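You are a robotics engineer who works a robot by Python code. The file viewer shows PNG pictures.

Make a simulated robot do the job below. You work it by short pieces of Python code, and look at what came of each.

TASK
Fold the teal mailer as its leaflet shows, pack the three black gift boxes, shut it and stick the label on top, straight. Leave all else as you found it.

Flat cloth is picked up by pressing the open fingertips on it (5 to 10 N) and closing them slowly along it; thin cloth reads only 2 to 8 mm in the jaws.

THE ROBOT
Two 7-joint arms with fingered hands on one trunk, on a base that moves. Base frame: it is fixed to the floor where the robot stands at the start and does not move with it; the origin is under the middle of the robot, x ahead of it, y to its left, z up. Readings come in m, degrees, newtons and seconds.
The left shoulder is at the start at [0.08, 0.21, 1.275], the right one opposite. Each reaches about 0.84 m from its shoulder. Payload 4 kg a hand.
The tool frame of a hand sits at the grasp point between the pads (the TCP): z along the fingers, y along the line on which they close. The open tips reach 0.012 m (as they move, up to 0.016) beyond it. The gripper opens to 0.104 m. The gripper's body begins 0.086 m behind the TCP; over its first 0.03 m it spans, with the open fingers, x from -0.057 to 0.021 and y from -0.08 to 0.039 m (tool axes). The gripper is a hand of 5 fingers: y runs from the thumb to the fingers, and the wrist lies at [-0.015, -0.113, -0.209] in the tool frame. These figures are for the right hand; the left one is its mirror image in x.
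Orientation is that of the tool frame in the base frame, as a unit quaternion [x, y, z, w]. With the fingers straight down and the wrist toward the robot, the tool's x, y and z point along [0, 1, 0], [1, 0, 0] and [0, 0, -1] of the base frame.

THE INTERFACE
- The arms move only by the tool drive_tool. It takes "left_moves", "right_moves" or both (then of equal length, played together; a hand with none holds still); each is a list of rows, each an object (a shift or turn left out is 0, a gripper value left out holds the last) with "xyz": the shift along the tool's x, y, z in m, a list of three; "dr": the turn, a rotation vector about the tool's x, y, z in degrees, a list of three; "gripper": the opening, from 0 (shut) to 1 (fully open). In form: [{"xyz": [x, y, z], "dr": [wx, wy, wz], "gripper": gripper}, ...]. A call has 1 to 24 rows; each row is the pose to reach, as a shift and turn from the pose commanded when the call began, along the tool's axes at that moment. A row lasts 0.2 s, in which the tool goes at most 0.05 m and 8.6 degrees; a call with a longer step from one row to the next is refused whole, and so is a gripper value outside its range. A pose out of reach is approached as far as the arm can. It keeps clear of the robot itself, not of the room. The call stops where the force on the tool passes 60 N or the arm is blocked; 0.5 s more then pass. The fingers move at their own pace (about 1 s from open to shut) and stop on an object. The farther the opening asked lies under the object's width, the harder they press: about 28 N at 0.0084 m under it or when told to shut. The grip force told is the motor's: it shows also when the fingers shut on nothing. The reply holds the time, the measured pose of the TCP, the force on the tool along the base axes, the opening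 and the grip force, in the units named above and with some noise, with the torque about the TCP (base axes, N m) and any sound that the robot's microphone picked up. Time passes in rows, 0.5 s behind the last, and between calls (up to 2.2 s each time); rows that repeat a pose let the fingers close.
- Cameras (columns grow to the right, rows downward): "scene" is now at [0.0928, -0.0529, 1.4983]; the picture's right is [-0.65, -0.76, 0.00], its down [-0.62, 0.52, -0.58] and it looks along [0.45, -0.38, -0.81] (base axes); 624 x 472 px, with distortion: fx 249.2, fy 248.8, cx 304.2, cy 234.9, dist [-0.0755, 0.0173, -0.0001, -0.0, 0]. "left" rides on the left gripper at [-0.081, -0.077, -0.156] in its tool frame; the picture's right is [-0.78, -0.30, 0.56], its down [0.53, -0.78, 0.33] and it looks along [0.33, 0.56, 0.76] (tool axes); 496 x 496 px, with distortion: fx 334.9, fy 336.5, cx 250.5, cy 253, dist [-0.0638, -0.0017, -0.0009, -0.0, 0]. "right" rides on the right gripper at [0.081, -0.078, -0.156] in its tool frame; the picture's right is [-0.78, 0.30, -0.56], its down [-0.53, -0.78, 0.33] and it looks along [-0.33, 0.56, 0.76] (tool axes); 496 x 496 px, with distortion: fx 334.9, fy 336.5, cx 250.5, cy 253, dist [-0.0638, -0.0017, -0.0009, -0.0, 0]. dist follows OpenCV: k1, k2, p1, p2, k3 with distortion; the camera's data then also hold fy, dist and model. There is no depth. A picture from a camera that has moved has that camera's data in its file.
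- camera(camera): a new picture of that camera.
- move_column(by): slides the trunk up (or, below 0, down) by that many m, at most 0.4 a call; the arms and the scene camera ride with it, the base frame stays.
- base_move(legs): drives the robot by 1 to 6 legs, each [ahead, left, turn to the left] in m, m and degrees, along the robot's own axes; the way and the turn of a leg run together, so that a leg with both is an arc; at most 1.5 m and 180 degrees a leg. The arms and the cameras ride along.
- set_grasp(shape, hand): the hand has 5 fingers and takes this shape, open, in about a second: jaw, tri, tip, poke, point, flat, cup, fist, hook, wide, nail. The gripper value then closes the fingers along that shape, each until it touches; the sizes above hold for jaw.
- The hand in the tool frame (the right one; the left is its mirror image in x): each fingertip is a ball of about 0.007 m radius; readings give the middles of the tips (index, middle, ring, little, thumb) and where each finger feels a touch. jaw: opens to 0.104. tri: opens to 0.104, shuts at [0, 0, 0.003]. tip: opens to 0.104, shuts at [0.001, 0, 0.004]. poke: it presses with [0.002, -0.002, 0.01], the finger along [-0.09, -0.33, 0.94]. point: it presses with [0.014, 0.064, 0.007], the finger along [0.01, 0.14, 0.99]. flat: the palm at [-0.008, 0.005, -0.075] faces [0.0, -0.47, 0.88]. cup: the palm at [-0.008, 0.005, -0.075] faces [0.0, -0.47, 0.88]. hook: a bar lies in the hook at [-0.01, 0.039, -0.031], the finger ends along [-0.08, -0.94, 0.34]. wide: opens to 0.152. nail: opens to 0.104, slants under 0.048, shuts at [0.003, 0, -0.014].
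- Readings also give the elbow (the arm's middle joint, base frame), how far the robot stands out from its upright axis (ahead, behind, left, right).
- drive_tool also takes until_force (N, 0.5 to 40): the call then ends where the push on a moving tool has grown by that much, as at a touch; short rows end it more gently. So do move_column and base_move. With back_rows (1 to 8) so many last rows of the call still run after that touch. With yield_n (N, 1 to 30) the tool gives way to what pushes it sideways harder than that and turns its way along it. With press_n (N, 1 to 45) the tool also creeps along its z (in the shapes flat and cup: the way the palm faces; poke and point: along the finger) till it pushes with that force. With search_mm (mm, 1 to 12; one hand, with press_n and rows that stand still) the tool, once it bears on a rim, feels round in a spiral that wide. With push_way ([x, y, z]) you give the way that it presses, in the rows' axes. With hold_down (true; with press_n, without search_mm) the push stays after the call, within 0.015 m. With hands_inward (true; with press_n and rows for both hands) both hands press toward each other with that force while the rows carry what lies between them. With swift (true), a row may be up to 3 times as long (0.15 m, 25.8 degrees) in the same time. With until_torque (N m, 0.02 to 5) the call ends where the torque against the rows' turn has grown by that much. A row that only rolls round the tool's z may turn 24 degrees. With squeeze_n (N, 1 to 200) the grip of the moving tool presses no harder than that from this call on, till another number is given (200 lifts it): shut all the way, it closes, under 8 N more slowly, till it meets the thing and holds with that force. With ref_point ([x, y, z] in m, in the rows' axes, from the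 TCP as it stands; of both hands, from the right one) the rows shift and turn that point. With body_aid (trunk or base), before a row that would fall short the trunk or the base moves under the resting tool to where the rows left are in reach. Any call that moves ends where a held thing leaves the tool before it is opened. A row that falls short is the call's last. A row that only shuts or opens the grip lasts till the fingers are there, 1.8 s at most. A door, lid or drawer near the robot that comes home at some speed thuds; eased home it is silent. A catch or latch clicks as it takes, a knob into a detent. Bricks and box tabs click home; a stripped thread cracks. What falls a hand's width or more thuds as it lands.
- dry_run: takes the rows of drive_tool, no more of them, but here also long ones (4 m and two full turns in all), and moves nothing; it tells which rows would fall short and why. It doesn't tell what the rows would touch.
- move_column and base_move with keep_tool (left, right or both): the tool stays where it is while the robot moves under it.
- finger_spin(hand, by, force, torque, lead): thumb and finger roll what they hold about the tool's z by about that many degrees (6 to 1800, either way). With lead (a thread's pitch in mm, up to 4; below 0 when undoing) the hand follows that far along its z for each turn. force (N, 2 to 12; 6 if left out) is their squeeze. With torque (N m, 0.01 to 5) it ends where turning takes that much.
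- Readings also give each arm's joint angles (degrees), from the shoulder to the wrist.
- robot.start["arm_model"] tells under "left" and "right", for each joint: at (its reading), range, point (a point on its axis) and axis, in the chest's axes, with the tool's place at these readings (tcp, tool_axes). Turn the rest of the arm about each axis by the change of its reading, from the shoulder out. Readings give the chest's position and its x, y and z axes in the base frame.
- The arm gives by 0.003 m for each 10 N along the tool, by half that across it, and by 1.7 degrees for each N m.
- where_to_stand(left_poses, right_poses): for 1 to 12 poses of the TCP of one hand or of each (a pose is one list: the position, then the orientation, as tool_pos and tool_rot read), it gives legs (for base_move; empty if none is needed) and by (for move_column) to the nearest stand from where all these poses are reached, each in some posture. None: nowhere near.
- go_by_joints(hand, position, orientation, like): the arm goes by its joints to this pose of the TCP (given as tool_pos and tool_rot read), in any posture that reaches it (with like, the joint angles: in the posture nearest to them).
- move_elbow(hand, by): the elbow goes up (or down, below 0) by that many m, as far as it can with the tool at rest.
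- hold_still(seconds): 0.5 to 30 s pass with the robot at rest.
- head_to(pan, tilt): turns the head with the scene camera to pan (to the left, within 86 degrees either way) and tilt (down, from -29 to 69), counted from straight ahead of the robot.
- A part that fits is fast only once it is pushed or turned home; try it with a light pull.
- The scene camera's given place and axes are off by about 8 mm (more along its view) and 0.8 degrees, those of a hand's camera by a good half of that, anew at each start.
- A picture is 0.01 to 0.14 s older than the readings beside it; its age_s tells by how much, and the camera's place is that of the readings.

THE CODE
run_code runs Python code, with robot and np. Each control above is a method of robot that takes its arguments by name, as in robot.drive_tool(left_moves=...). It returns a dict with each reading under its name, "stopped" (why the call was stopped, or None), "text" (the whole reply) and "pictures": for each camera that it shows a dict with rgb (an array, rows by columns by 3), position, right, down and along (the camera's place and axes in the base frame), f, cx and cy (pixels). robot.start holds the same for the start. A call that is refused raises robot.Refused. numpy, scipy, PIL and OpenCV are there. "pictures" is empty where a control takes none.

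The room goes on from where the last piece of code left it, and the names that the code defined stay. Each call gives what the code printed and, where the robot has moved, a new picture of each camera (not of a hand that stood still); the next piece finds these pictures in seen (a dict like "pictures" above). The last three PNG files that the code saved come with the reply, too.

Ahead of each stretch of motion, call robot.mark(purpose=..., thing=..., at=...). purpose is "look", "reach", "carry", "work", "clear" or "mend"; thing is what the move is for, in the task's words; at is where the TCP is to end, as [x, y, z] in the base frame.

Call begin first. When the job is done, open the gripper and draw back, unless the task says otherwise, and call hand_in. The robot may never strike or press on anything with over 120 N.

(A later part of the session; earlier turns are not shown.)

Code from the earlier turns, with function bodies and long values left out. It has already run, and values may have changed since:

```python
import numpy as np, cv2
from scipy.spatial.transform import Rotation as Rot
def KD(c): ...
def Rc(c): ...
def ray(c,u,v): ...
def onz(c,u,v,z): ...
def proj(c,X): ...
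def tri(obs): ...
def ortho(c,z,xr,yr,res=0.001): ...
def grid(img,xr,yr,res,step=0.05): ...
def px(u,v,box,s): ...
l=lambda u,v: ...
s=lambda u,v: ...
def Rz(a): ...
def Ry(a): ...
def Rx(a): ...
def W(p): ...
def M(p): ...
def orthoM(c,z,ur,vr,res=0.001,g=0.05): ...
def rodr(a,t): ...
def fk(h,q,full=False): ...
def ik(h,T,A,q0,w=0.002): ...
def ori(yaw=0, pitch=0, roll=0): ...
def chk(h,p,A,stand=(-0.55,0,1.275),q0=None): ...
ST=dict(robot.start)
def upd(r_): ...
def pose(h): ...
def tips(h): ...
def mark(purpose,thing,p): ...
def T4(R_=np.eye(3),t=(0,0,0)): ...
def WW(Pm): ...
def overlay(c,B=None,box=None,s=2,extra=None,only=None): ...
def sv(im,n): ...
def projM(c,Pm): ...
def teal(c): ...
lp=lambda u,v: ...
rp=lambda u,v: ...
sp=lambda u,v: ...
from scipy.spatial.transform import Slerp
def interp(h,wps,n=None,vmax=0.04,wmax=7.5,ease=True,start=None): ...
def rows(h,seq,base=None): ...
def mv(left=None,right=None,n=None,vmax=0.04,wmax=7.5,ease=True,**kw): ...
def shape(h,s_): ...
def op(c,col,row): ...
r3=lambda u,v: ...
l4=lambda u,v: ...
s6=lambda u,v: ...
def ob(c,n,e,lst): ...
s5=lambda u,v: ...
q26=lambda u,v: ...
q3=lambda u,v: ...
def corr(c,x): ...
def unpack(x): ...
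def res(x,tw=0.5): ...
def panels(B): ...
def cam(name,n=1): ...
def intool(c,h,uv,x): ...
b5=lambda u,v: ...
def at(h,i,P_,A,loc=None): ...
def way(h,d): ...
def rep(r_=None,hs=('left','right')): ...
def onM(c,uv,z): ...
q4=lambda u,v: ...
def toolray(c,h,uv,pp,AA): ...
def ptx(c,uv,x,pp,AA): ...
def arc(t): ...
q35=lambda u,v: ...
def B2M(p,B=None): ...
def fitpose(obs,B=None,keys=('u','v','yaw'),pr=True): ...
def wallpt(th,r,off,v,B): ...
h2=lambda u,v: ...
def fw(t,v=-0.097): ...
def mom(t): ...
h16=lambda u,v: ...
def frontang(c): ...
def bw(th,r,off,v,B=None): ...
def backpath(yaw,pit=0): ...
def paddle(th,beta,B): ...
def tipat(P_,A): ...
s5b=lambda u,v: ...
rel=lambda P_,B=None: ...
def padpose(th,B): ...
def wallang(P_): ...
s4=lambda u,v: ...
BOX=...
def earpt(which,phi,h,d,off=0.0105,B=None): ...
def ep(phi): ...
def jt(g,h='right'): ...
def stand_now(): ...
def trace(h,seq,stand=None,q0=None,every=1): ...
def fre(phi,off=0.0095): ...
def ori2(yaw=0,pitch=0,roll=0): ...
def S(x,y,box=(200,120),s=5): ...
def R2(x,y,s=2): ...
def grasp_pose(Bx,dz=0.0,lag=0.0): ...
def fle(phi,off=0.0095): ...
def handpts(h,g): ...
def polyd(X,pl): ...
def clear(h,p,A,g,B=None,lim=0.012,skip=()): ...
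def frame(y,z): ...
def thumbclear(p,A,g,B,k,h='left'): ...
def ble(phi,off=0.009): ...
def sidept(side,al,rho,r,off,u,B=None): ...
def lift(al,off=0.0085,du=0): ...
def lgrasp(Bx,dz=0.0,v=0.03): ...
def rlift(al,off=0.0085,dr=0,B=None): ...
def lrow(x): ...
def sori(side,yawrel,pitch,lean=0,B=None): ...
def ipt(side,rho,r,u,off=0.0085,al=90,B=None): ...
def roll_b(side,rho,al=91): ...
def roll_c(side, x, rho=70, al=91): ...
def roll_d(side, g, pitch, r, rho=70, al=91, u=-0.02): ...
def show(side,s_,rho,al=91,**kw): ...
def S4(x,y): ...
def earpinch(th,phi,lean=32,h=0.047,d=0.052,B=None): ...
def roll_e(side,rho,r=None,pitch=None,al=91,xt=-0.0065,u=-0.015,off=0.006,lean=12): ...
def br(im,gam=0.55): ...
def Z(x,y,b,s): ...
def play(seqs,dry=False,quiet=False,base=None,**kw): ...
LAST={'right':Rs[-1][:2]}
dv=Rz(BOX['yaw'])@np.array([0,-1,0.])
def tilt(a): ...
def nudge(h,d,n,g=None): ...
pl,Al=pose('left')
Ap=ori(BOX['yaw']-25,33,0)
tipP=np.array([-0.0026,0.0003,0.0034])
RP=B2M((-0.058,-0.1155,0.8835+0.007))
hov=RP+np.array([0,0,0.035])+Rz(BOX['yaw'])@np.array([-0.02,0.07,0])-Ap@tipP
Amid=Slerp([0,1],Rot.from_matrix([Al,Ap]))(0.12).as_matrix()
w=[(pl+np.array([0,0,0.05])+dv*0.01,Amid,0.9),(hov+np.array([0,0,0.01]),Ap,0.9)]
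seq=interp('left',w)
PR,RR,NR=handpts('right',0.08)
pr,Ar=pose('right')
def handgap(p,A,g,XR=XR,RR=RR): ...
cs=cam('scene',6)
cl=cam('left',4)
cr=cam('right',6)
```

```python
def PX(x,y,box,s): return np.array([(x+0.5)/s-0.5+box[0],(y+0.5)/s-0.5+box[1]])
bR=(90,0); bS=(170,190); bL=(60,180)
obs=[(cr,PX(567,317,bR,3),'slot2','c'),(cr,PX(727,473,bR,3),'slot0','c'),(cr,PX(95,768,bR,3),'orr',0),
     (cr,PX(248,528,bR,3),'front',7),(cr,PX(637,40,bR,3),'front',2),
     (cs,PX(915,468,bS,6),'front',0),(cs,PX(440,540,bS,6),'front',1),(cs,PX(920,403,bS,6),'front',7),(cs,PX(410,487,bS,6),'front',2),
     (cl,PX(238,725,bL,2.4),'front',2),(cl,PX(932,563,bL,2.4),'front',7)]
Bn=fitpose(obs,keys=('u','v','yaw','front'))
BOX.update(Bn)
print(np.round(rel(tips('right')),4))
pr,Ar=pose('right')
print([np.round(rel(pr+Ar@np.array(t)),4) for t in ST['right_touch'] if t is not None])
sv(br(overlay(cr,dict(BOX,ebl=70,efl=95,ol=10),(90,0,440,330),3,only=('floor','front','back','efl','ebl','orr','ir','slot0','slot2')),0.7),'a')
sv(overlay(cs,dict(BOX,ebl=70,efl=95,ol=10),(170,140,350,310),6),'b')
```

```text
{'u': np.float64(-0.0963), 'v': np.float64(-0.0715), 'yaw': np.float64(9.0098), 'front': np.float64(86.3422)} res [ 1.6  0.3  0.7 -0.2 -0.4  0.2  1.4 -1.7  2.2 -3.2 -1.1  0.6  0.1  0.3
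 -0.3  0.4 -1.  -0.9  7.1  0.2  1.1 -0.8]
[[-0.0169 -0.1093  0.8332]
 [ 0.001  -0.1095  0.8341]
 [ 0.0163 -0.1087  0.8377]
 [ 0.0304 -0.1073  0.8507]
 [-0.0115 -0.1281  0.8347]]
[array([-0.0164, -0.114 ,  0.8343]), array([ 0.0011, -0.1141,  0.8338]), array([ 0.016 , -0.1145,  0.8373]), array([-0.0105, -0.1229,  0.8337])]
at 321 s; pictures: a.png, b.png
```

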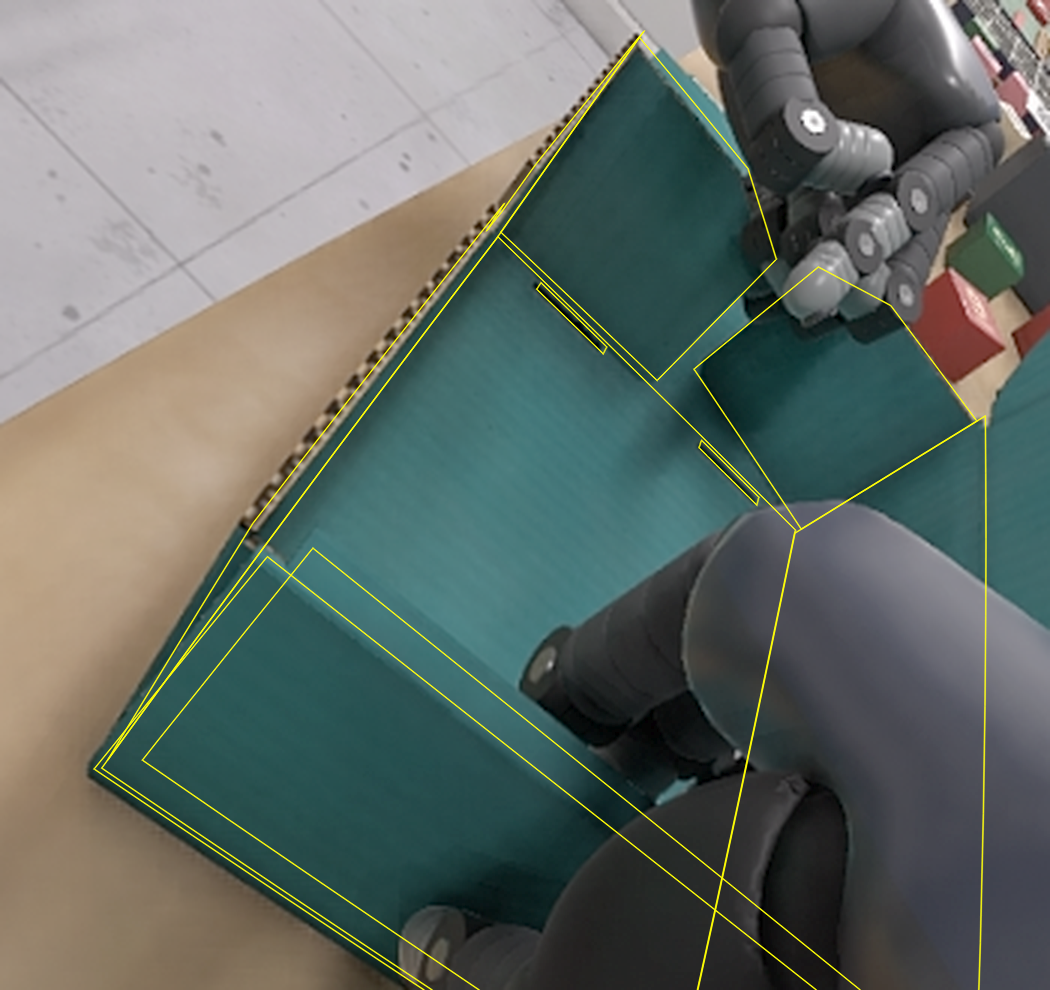

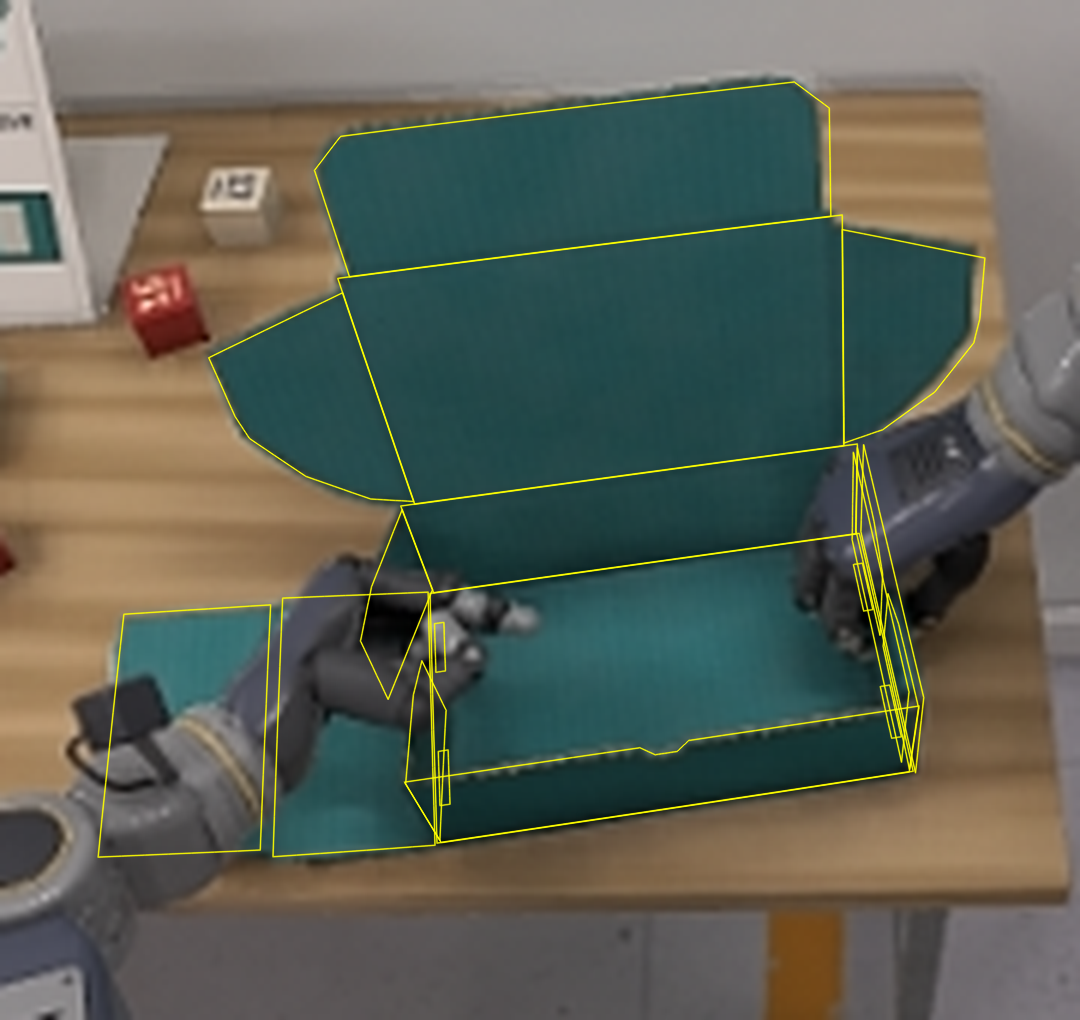

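```python
BOX.update(ebl=70,efl=92,ol=8)
pl,Al=pose('left')
Ap=ori(BOX['yaw']-25,33,0)
tipP=np.array([-0.0021,0.0045,0.0034])
RP=B2M((-0.059,-0.1155,0.8835+0.007))
RB=Rz(BOX['yaw'])
hov=RP+np.array([0,0,0.03])+RB@np.array([-0.012,0.04,0])-Ap@tipP
Amid=Slerp([0,1],Rot.from_matrix([Al,Ap]))(0.12).as_matrix()
w=[(pl+np.array([0,0,0.032])+dv*0.012,Amid,None),(hov,Ap,None),(RP+np.array([0,0,0.006])-Ap@tipP,Ap,None)]
seq=[(p,A,None) for p,A,g in interp('left',w)]
pr,Ar=pose('right'); XR=pr+PR@Ar.T
for s_ in seq[::2]+[seq[-1]]: print(np.round(rel(s_[0]),3),clear('left',s_[0],s_[1],0.0,lim=0.008),handgap(s_[0],s_[1],0.0,XR))
r_=play({'left':seq},dry=True)
if 'every row' in r_['text']:
    mark('reach','top of the right inner wall',seq[-1][0])
    r_=play({'left':seq}); rep(None,('right',))
    print(np.round(rel(tips('left')),4))
    cr=cam('right',4); sv(br(overlay(cr,None,(90,60,350,330),4),0.7),'a')
```

```text
[-0.01   0.058  0.905] {'ebl': ('lit', 6)} ('idx_t', 'lit', np.float64(0.128))
[-0.013  0.04   0.921] {} ('idx_t', 'lit', np.float64(0.115))
[-0.025  0.021  0.921] {} ('idx_t', 'mid', np.float64(0.099))
[-0.041  0.001  0.921] {} ('idx_t', 'idx', np.float64(0.08))
[-0.058 -0.023  0.921] {} ('idx_t', 'idx', np.float64(0.061))
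[-0.071 -0.053  0.921] {} ('idx_t', 'idx', np.float64(0.044))
[-0.069 -0.097  0.907] {} ('mid_t', 'idx', np.float64(0.017))
[-0.063 -0.111  0.897] {'front': ('th_t', 7), 'efr': ('th_t', 7), 'orr': ('th_t', 8), 'ir': ('th_t', 3)} ('ring_t', 'idx', np.float64(0.006))
DRY 14 every row is in reach
t 325.1 stopped: None
  left p [-0.1423 -0.1931  0.8968] z [ 0.52 -0.15 -0.84] y [ 0.81 -0.23  0.54] F [0.6 0.2 0. ] op 0.0 gf 0.0 q [ 47 -24 -67  98 -31 -18   9]
  right p [-0.0859 -0.1954  0.8361] z [ 0.01  0.04 -1.  ] y [-0.21  0.98  0.04] F [0.6 0.3 3. ] op 0.0102 gf 27.6 q [  17   76 -123   50  -30   51   81]
[[-0.0646 -0.1148  0.894 ]
 [-0.0867 -0.0925  0.9344]
 [-0.0864 -0.0747  0.9391]
 [-0.0856 -0.0607  0.9426]
 [-0.0892 -0.1075  0.9296]]
at 325 s; pictures: scene, left, a.png
```

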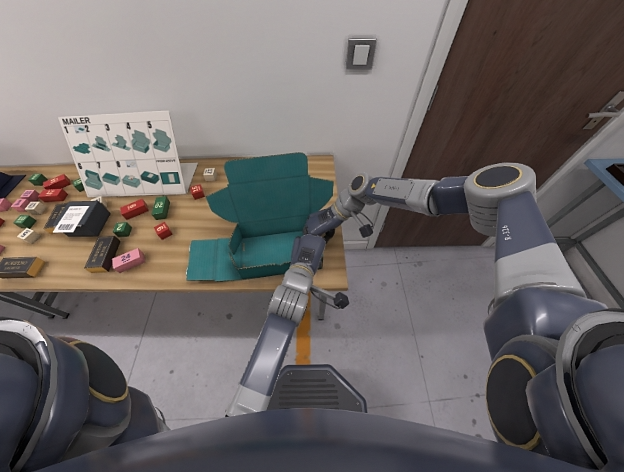

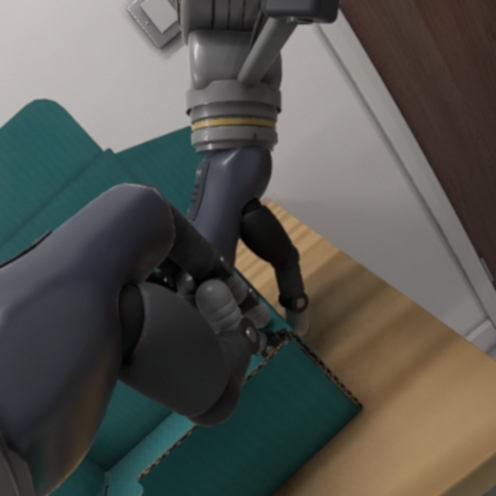

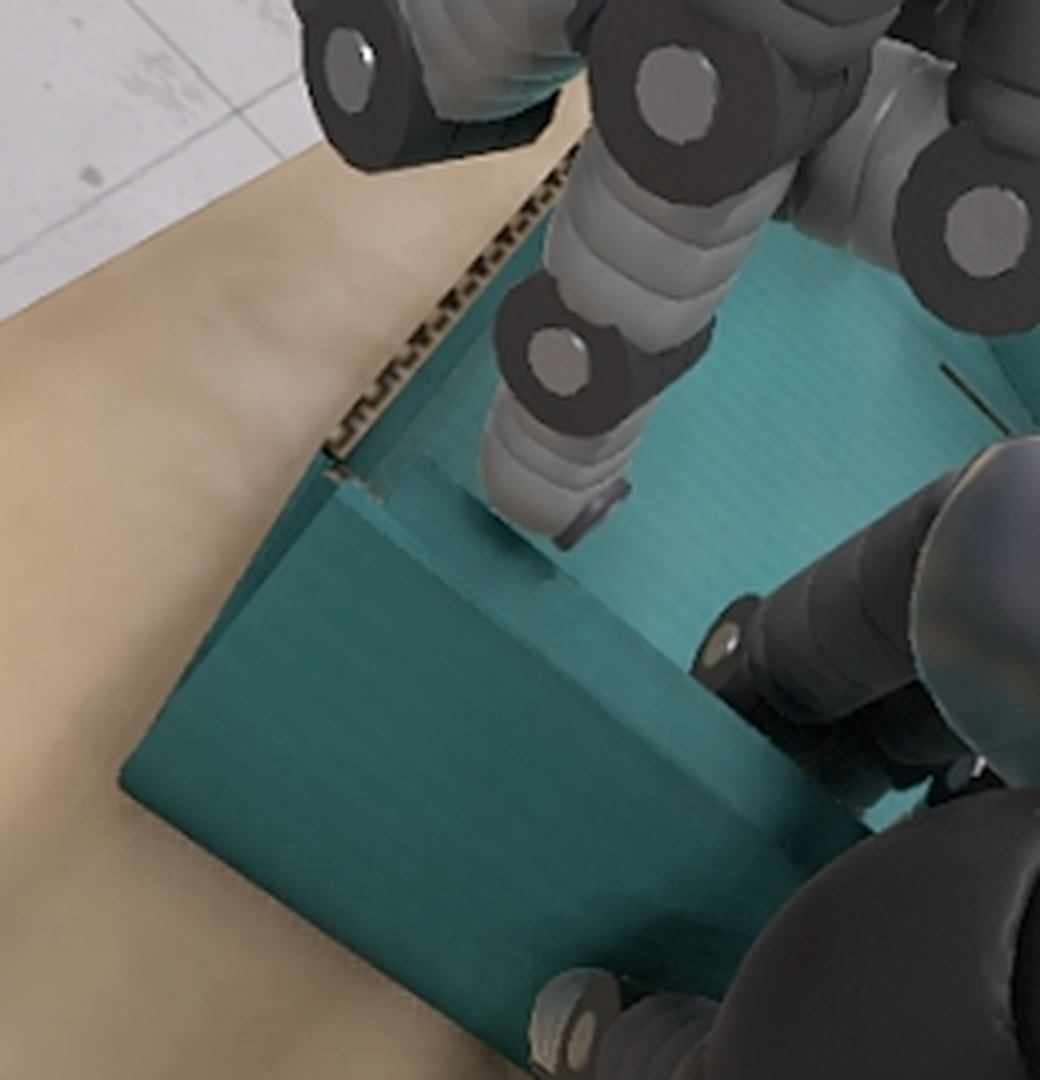

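```python
pl0=LAST['left']; pr0=LAST['right']
sl=[(pl0[0]+RB@np.array([0.004,-0.0008,0])*min(1,k/2)+np.array([0,0,-0.002*k]),pl0[1],None) for k in range(1,11)]
sr=[(pr0[0],pr0[1],0.0) for k in range(10)]
mark('work','press the right inner wall down into its slots',sl[-1][0])
r_=play({'left':sl,'right':sr},base={'left':pl0,'right':pr0},squeeze_n=11,until_force=28)
print(np.round(rel(tips('left'))[0],4))
cr=cam('right',4); sv(br(overlay(cr,None,(90,60,350,330),4),0.7),'a')
cl=cam('left',4); sv(br(overlay(cl,None,(200,250,380,430),5),0.7),'b')
```

```text
t 328.1 stopped: None
  > left_touch: [[-0.0022, 0.0028, 0.0085], -, -, -, -]
  > right_touch: [[0.006, 0.0083, 0.0028], [-0.0107, 0.0058, 0.003], [-0.027, 0.0052, -0.001], -, [-0.0014, -0.0016, 0.002]]
  left p [-0.1398 -0.192   0.8884] z [ 0.54 -0.16 -0.83] y [ 0.79 -0.23  0.56] F [-4.8  3.1 19.2] op 0.0 gf 0.0 q [ 48 -24 -67  96 -31 -15  10]
  right p [-0.0869 -0.1953  0.8353] z [ 0.01  0.04 -1.  ] y [-0.21  0.98  0.04] F [-0.3 -2.4  0.7] op 0.0106 gf 11.3 q [  16   76 -123   49  -30   51   81]
[-0.0586 -0.1153  0.8864]
at 328 s; pictures: scene, left, a.png, b.png
```

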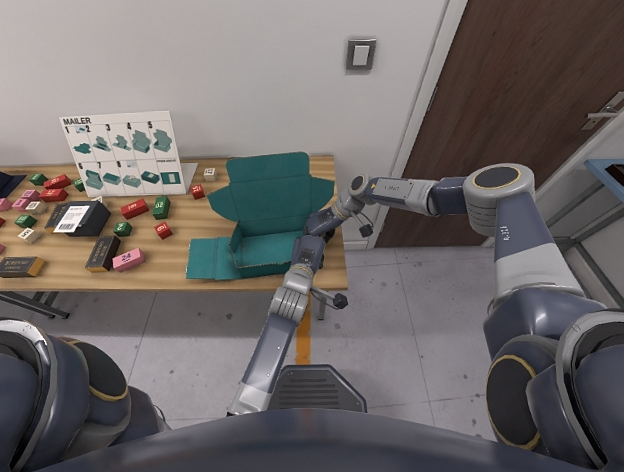

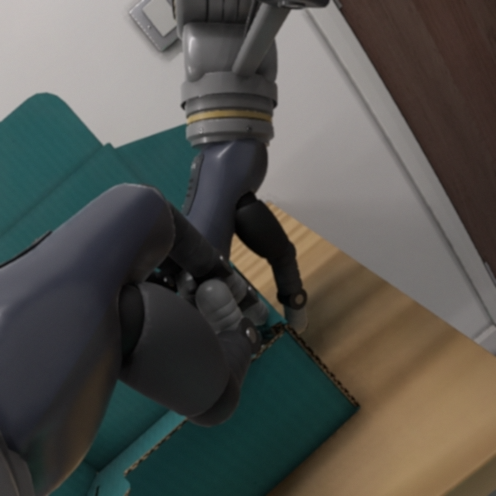

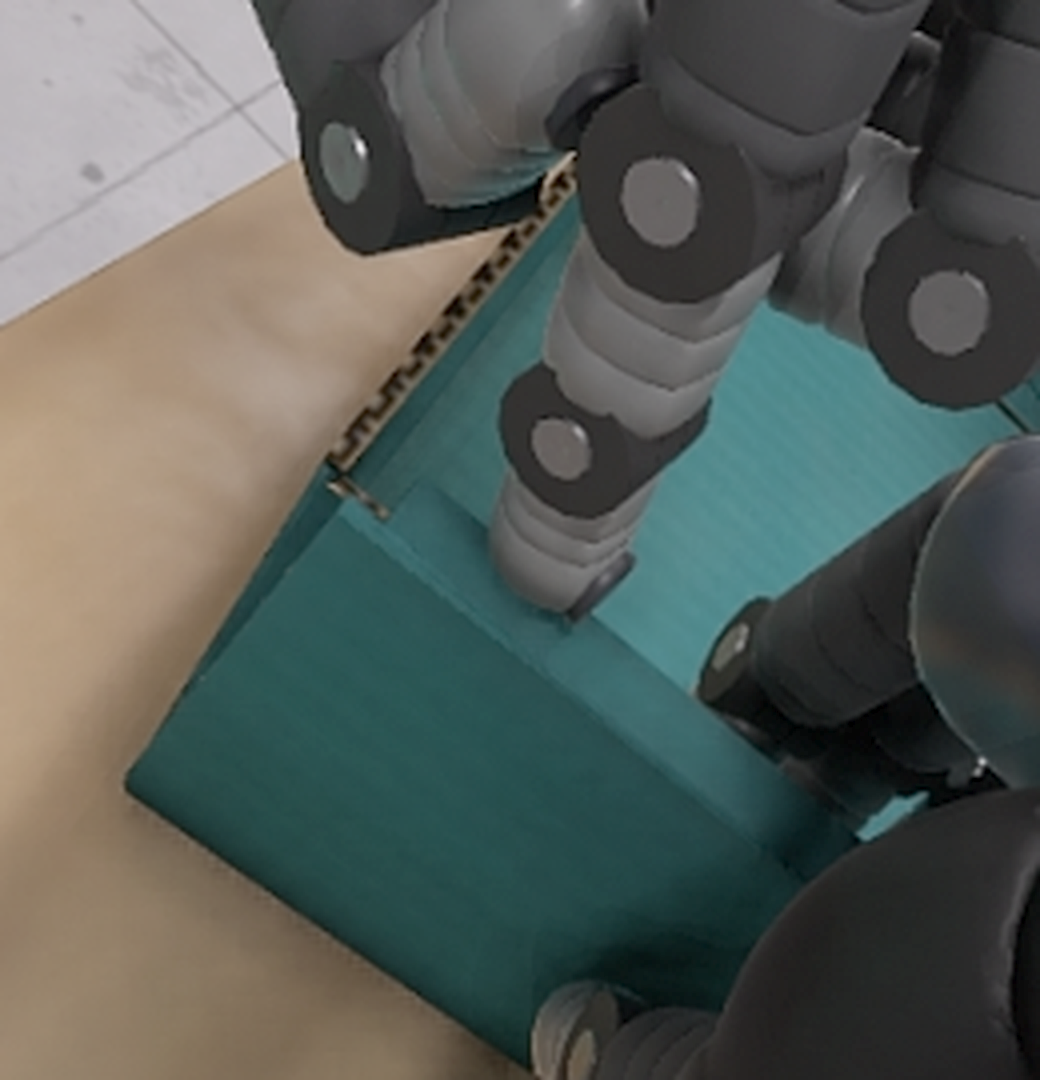

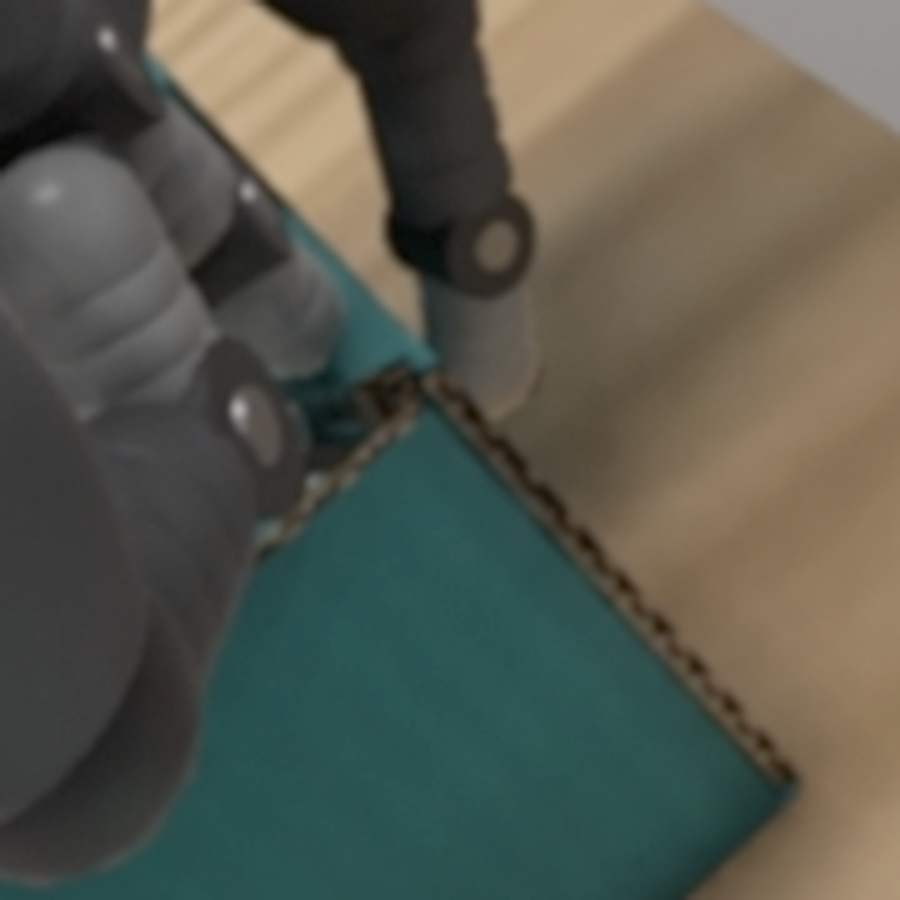

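```python
pl0=LAST['left']
sl=[(pl0[0]+np.array([0,0,-0.002*k]),pl0[1],None) for k in range(1,9)]
mark('work','press the right inner wall down into its slots',sl[-1][0])
r_=play({'left':sl},base={'left':pl0},until_force=19)
rep(None,('right',))
print(np.round(rel(tips('left'))[0],4))
cr=cam('right',4); sv(br(overlay(cr,None,(90,60,350,330),4),0.7),'a')
cl=cam('left',4); sv(br(overlay(cl,None,(200,250,380,430),5),0.7),'b')
```

```text
t 330.5 stopped: stopped in row 8 (left hand): the force on the tool changed by as much as was asked; the commanded pose now lies on the row's line, as far along as the tool got
  > left_touch: [[-0.004, -0.0049, 0.0055], -, -, -, -]
  > heard: click, click
  > stopped in row 8 (left hand): the force on the tool changed by as much as was asked; the commanded pose now lies on the row's line, as far along as the tool got
  left p [-0.1364 -0.1919  0.8889] z [ 0.57 -0.18 -0.81] y [ 0.77 -0.22  0.59] F [0.6 2.8 6.5] op 0.0 gf 0.0 q [ 47 -24 -65  95 -31 -11  10]
  right p [-0.0861 -0.1941  0.835 ] z [ 0.01  0.05 -1.  ] y [-0.21  0.98  0.04] F [-2.5  0.2  1.2] op 0.012 gf 11.2 q [  16   76 -122   49  -30   51   81]
[-0.061  -0.1143  0.8858]
at 331 s; pictures: scene, a.png, b.png
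```

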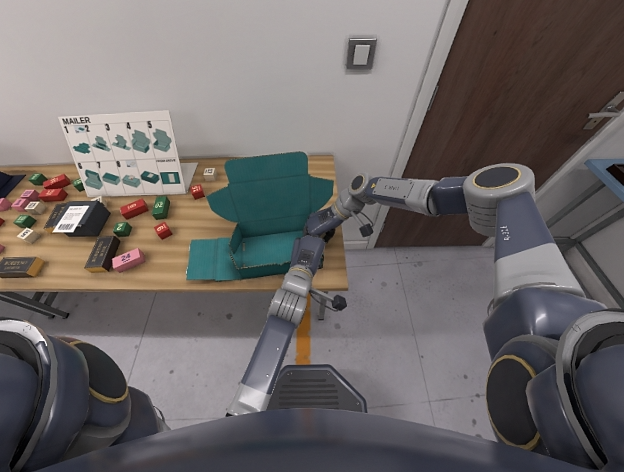

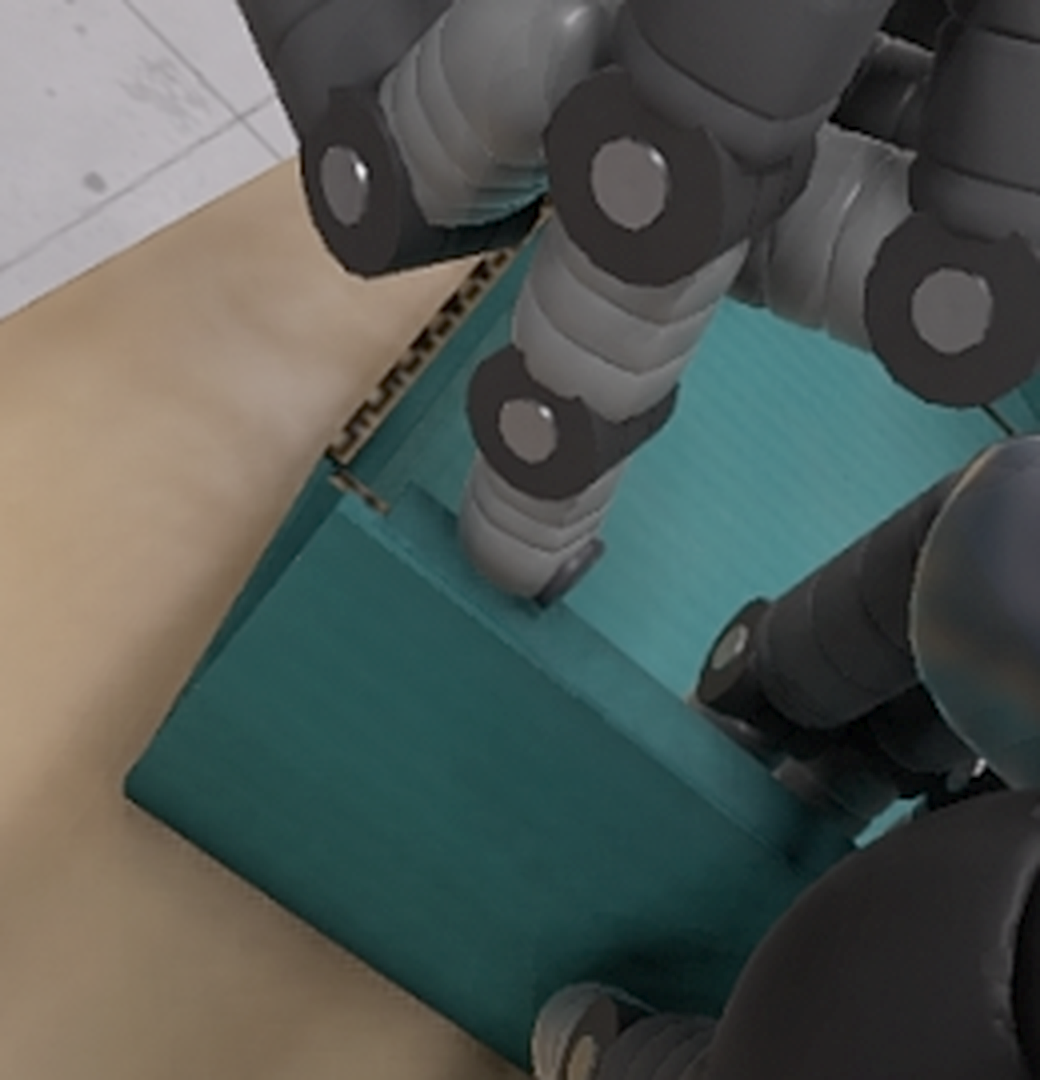

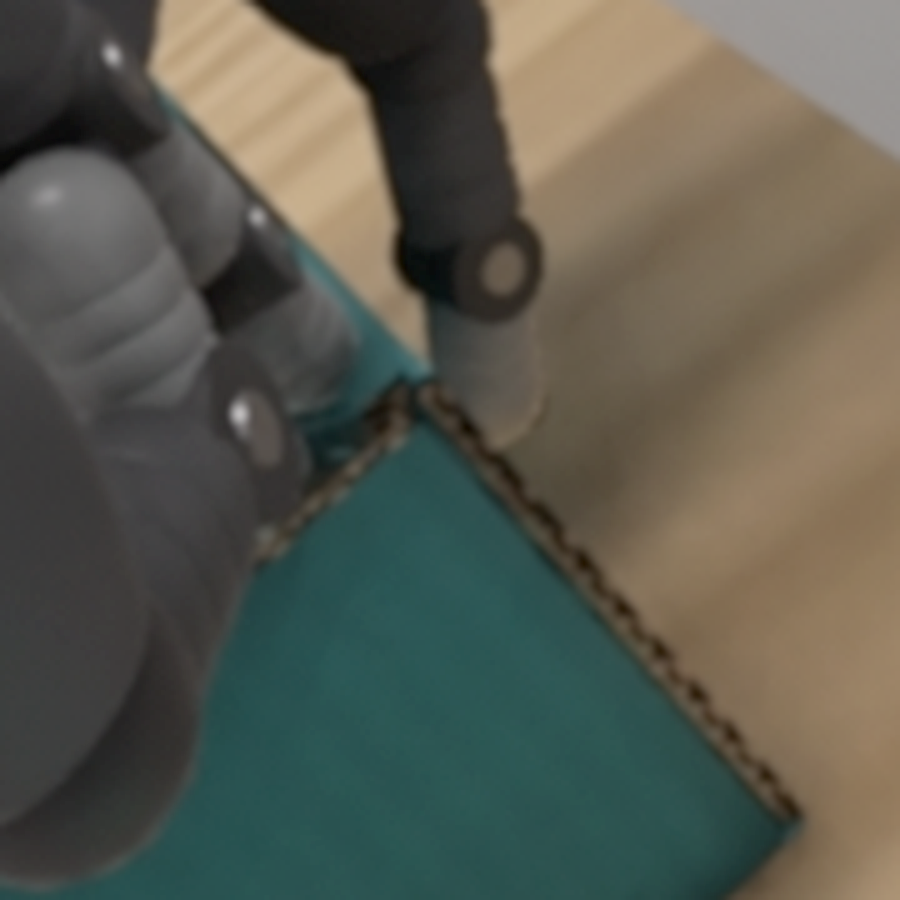

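```python
cs=cam('scene',8)
sv(overlay(cs,None,(175,205,295,295),9),'a')
sv(overlay(cs,dict(BOX,efl=70,ebl=68,ol=6),(175,205,295,295),9,only=('floor','front','back','efl','ebl','ol','il','slot0','slot2')),'b')
```

```text
at 331 s; pictures: a.png, b.png
```

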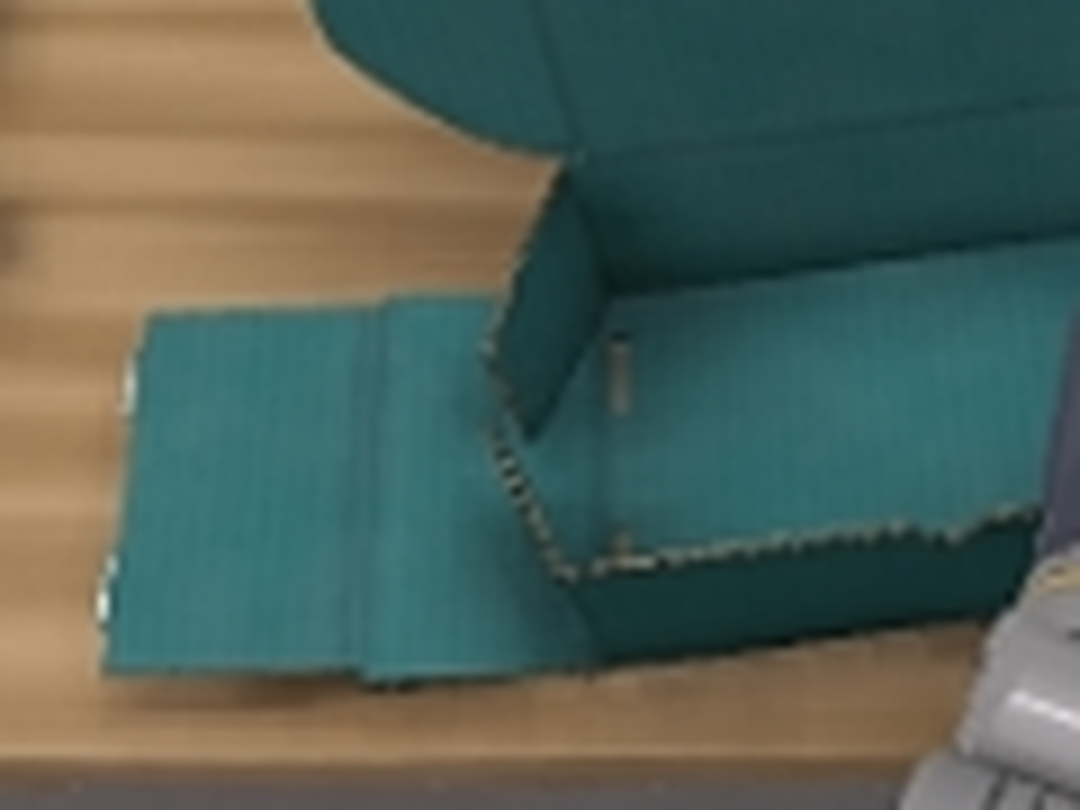

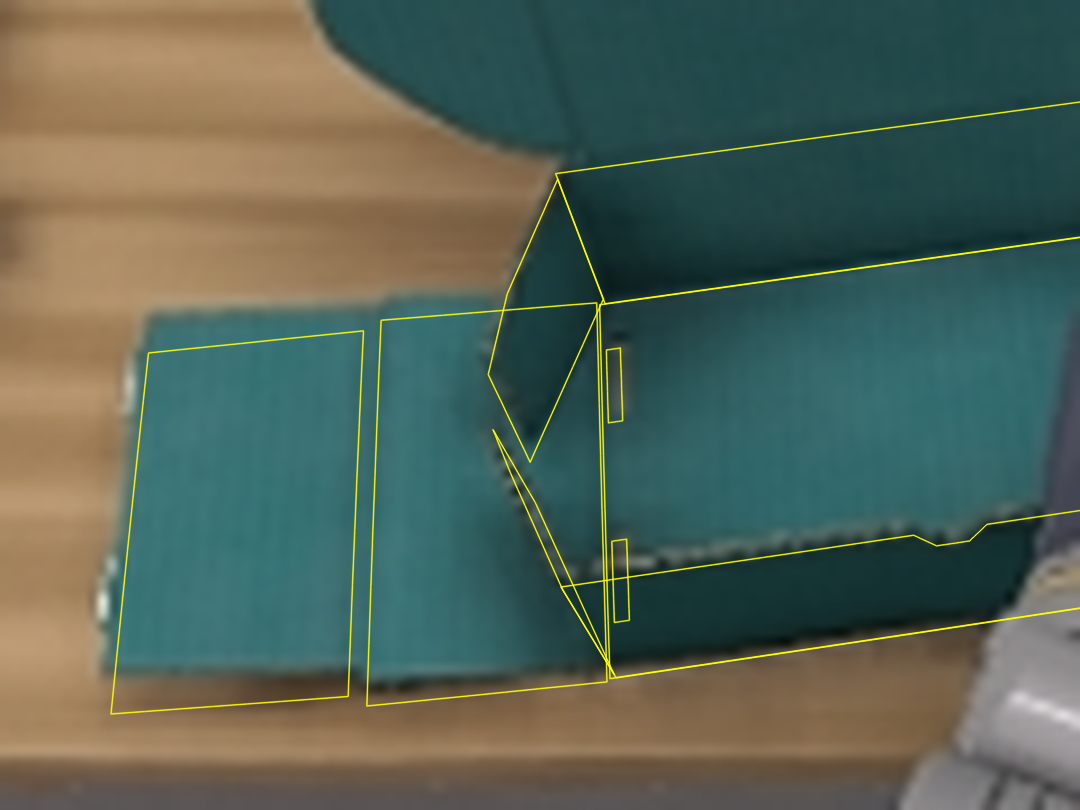

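```python
b9=(175,205)
obs=[(cs,PX(*xy,b9,9),n,i) for xy,n,i in (((148,315),'il',2),((103,672),'il',3),((385,297),'ol',2),((362,685),'ol',3),((620,378),'slot0','c'),((568,575),'front',2),((568,162),'back',2),((530,440),'ebl',1),((487,350),'ebl',2),((492,430),'efl',2))]
obs+=[(cr,PX(132,783,(90,60),4),'orr',0),(cr,PX(337,462,(90,60),4),'front',7)]
Bn=fitpose(obs,keys=('u','v','yaw','front','back','ol','efl','ebl'))
BOX.update(Bn)
print(np.round(rel(tips('right')),4))
sv(overlay(cs,BOX,(170,140,350,310),6),'b')
```

```text
{'u': np.float64(-0.0944), 'v': np.float64(-0.0732), 'yaw': np.float64(8.2478), 'front': np.float64(86.073), 'back': np.float64(85.8395), 'ol': np.float64(11.99), 'efl': np.float64(67.6229), 'ebl': np.float64(66.5567)} res [-0.1 -0.2 -0.   0.5  0.1 -0.1  0.4 -0.3  0.1 -0.2 -0.5  0.3 -0.5 -0.6
 -0.2  0.7 -0.   0.1 -0.3 -0.7 -0.8  1.5  0.5 -0.7]
[[-0.0154 -0.1086  0.8319]
 [ 0.0015 -0.108   0.8328]
 [ 0.017  -0.1083  0.8366]
 [ 0.0319 -0.1066  0.8496]
 [-0.0072 -0.1286  0.8326]]
at 331 s; pictures: b.png
```

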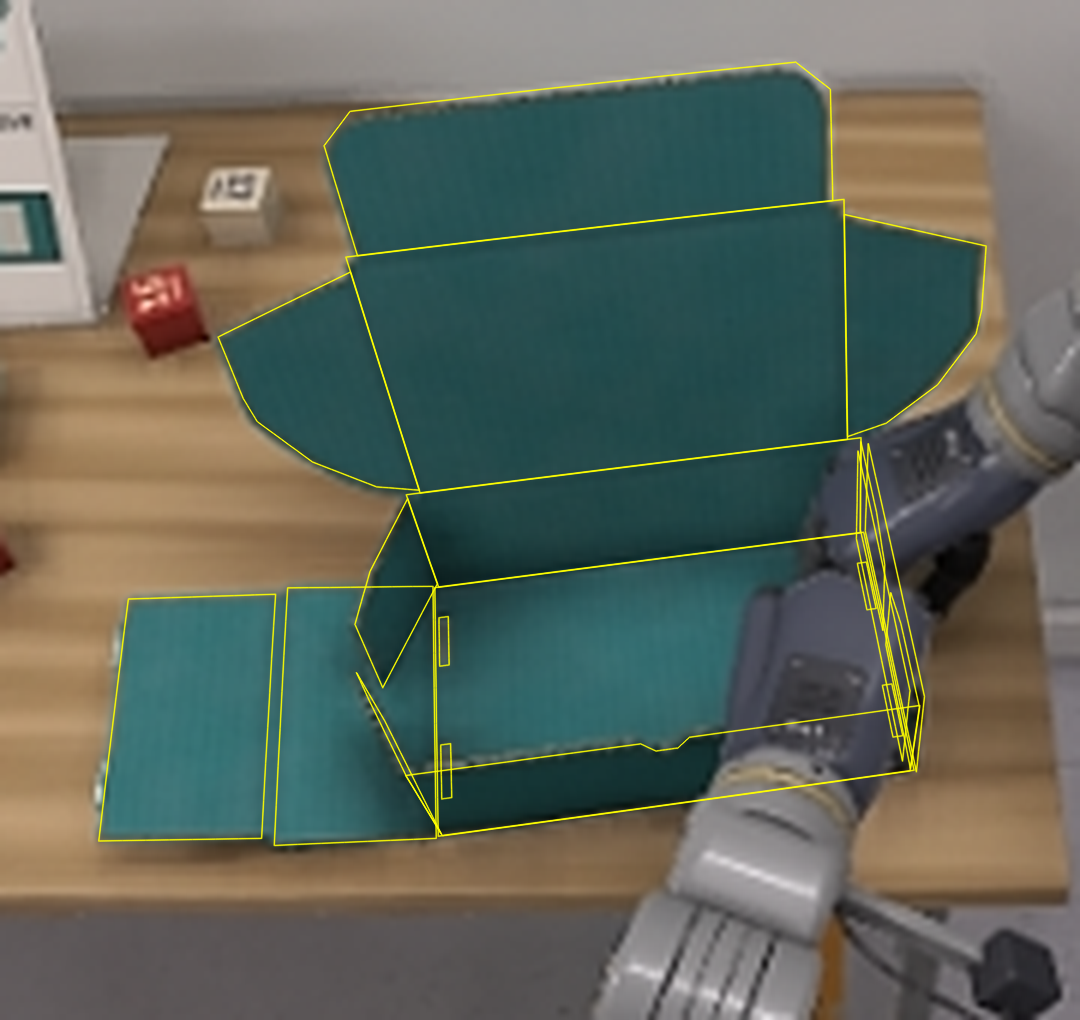

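```python
pl,Al=pose('left')
X=tri([(cl,PX(240,415,(200,250),5)),(cr,PX(345,185,(90,60),4))]) if False else None
def tri2(obs):
    A_=np.zeros((3,3)); b_=np.zeros(3); rs=[]
    for c_,uv in obs:
        o_=M(c_['position']); q_=onM(c_,uv,0.5) ; d_=np.array(q_).ravel()[:3]-o_; d_/=np.linalg.norm(d_)
        Pm=np.eye(3)-np.outer(d_,d_); A_+=Pm; b_+=Pm@o_; rs.append((o_,Pm))
    x=np.linalg.solve(A_,b_); return x,[round(float(np.linalg.norm(Pm@(x-o_))),4) for o_,Pm in rs]
for nm,a,b in (('thumbIP',(240,415),(345,185)),('idxDIP',(255,215),(528,428)),('idxPIP',(110,55),(630,182))):
    x,e=tri2([(cl,PX(*a,(200,250),5)),(cr,PX(*b,(90,60),4))]); print(nm,np.round(Al.T@(x-pl),4),e)
print(ST['left_fingertips'])
```

```text
thumbIP [-0.0136 -0.0208 -0.0295] [0.0016, 0.0016]
idxDIP [-0.0143  0.0034 -0.0153] [0.0014, 0.0014]
idxPIP [-0.017   0.0126 -0.0386] [0.0013, 0.0013]
[[-0.0026, -0.0031, 0.0016], [0.0088, -0.0036, -0.0472], [0.0251, -0.0071, -0.0552], [0.0381, -0.0094, -0.061], [-0.0058, -0.0028, -0.0409]]
at 331 s; pictures: none, as the robot has not moved
```

```python
RB=Rz(BOX['yaw']); dv=RB@np.array([0,-1,0.])
tipP=np.array([-0.002,0.0005,0.0034])
def pk(P_,yr,pitch): 
    A=ori(BOX['yaw']+yr,pitch,0); return (np.array(P_)-A@tipP,A,None)
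def pkb(phi,dz=0): return pk(earpt('bl',phi,0.058,np.interp(phi,[60,155],[0.053,0.046]),0.0075)+[0,0,dz],0,33)
def pkf(phi,dz=0): return pk(earpt('fl',phi,0.059,np.interp(phi,[60,155],[0.053,0.046]),0.0075)+[0,0,dz],-15,13)
pl,Al=pose('left')
w1=[(pl+np.array([0,0,0.022])-dv*0.015,Al,None),pk(B2M((-0.02,0.06,0.915)),-10,33),pkb(57,0.032),pkb(57,0.004)]
s1=interp('left',w1)
s2=[pkb(f) for f in (66,85,104,122,138,150,155)]
w3=[pkb(135,0.012),pk(B2M((0.01,0.13,0.895)),-6,25),pkf(57,0.026),pkf(57,0.004)]
s3=interp('left',w3,start=s2[-1][:2],vmax=0.03)
s4=[pkf(f) for f in (66,85,104,122,138,150,155)]
full=[(p,A,None) for p,A,g in s1+s2+s3+s4]
PK=np.array([[-0.002,0.0005,0.0034],[-0.007,0.004,-0.0153],[-0.009,0.0126,-0.0386],[-0.006,-0.021,-0.0295],[0.011,0.03,-0.022],[0.03,0.028,-0.026],[0.048,0.022,-0.036],[0.01,0.0,-0.03],[0.026,-0.003,-0.036],[-0.012,0.025,-0.06],[0.047,0.025,-0.065],[-0.003,-0.035,-0.06]])
PKr=np.array([.006,.007,.008,.008,.009,.009,.009,.007,.007,.011,.011,.016]); PKn=['tip','dip','pip','thIP','mPIP','rPIP','lPIP','mDIP','rDIP','iMCP','lMCP','thMCP']
def pclear(p,A,B,h='left',lim=0.006):
    X=p+(PK*([1,1,1] if h=='left' else [-1,1,1]))@A.T; out={}
    for k,pl_ in panels(B).items():
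        if k.startswith('slot'): continue
        d=polyd(X,pl_)-PKr-0.0015; i=d.argmin()
        if d[i]<lim: out[k]=(PKn[i],int(round(d[i]*1000)))
    return out
n1,n2,n3=len(s1),len(s2),len(s3); print(n1,n2,n3)
fs=(66,85,104,122,138,150,155)
for i,s_ in enumerate(full):
    Bx=dict(BOX)
    if n1<=i<n1+n2: Bx['ebl']=fs[i-n1]
    elif i>=n1+n2: Bx['ebl']=100
    if i>=n1+n2+n3: Bx['efl']=fs[i-n1-n2-n3]
    print(i,np.round(rel(s_[0]+s_[1]@tipP),3),pclear(s_[0],s_[1],Bx))
trace('left',full,every=6)
play({'left':full},dry=True);
```

```text
11 7 7
0 [-0.058 -0.105  0.905] {}
1 [-0.054 -0.081  0.911] {}
2 [-0.048 -0.049  0.913] {}
3 [-0.04  -0.015  0.914] {}
4 [-0.031  0.021  0.915] {}
5 [-0.022  0.055  0.915] {}
6 [-0.007  0.088  0.914] {}
7 [0.017 0.124 0.909] {}
8 [0.036 0.15  0.902] {}
9 [0.04  0.155 0.885] {}
10 [0.04  0.155 0.867] {'ebl': ('dip', 3)}
11 [0.036 0.148 0.864] {'efl': ('thMCP', 5), 'ebl': ('dip', -3)}
12 [0.031 0.132 0.864] {'efl': ('thMCP', 3), 'ebl': ('dip', -2)}
13 [0.031 0.115 0.864] {'ebl': ('tip', -2)}
14 [0.036 0.1   0.864] {'ebl': ('tip', -2)}
15 [0.044 0.09  0.863] {'ebl': ('tip', -2)}
16 [0.051 0.083 0.863] {'ebl': ('tip', -2)}
17 [0.055 0.081 0.862] {'ebl': ('tip', -2)}
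18 [0.046 0.088 0.872] {}
19 [0.031 0.105 0.885] {'ebl': ('tip', 1)}
20 [0.015 0.125 0.894] {}
21 [-0.007  0.14   0.895] {}
22 [-0.034  0.152  0.892] {}
23 [-0.04   0.155  0.883] {}
24 [-0.04   0.155  0.868] {}
25 [-0.036  0.148  0.864] {'efl': ('dip', -3)}
26 [-0.03   0.132  0.865] {'efl': ('dip', -3)}
27 [-0.031  0.115  0.865] {'efl': ('dip', -3)}
28 [-0.036  0.1    0.864] {'efl': ('dip', -3)}
29 [-0.043  0.09   0.864] {'front': ('thIP', 3), 'efl': ('dip', -3)}
30 [-0.051  0.083  0.863] {'front': ('thIP', -1), 'efl': ('dip', -2)}
31 [-0.054  0.081  0.863] {'front': ('thIP', -1), 'efl': ('dip', -2)}
0 [ 42 -22 -63  99 -28 -15   9] 0.0 0.0 elb [-0.63 -0.01  1.  ] wr [-0.34 -0.11  1.01]
6 [ 27 -17 -27 110  -4 -24  -4] 0.0 0.0 elb [-0.62  0.01  0.99] wr [-0.33  0.03  1.03]
12 [ 38 -12 -32  96 -14 -16   8] 0.0 0.0 elb [-0.59  0.01  0.98] wr [-0.29  0.05  0.98]
18 [ 55 -10 -57  94 -36 -21  29] 0.0 0.0 elb [-0.57  0.01  0.98] wr [-0.27  0.01  0.99]
24 [ 43 -12 -24 110  20 -55 -33] 0.0 0.0 elb [-0.59  0.01  0.98] wr [-0.31  0.11  1.05]
30 [ 38 -15 -35 110   4 -49 -16] 0.0 0.0 elb [-0.61  0.01  0.99] wr [-0.31  0.04  1.04]
31 [ 38 -16 -35 111   3 -49 -16] 0.0 0.0 elb [-0.61  0.    0.99] wr [-0.32  0.03  1.04]
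DRY 32 every row is in reach
at 331 s; pictures: scene
```

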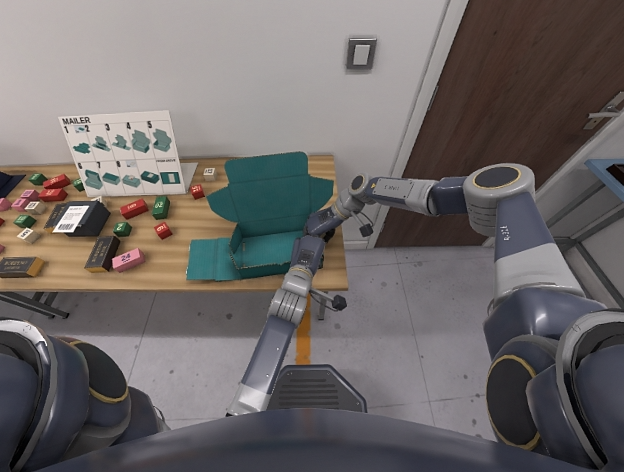

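```python
def pkf(phi,dz=0): return pk(earpt('fl',phi,0.061,np.interp(phi,[60,155],[0.051,0.046]),0.0075)+[0,0,dz],-15,9)
sl=[(p,A,None) for p,A,g in s1+s2]
pr0=LAST['right']
sr=[(pr0[0]+np.array([0,0,-0.006*np.clip((k-2)/4,0,1)]),pr0[1],0.0) for k in range(len(sl))]
mark('work','bend the back-left ear in',sl[-1][0])
r_=play({'left':sl,'right':sr},base={'right':pr0},squeeze_n=30)
print(np.round(rel(tips('left'))[0],4))
cs=cam('scene',3); sv(overlay(cs,None,(170,190,350,310),6),'a')
cr=cam('right',3); sv(br(overlay(cr,None,(200,0,440,220),4),0.7),'b')
```

```text
t 335.4 stopped: None
  > left_touch: [[-0.0035, 0.0071, 0.0124], -, -, -, -]
  > right_touch: [[0.0054, 0.0081, 0.0029], [-0.009, 0.007, 0.0027], [-0.0261, 0.0061, -0.0017], -, [0.0002, -0.0011, 0.0021]]
  left p [-0.0582  0.0144  0.8591] z [ 0.53  0.08 -0.84] y [0.84 0.12 0.54] F [-0.7 -0.1  0.3] op 0.0 gf 0.1 q [ 52  -6 -58  90 -45 -22  42]
  right p [-0.0838 -0.1955  0.8342] z [ 0.01  0.05 -1.  ] y [-0.22  0.98  0.05] F [-1.9 -1.1 12.4] op 0.0099 gf 28.0 q [  16   76 -122   48  -30   51   80]
[0.0546 0.0797 0.8578]
at 335 s; pictures: scene, left, a.png, b.png
```

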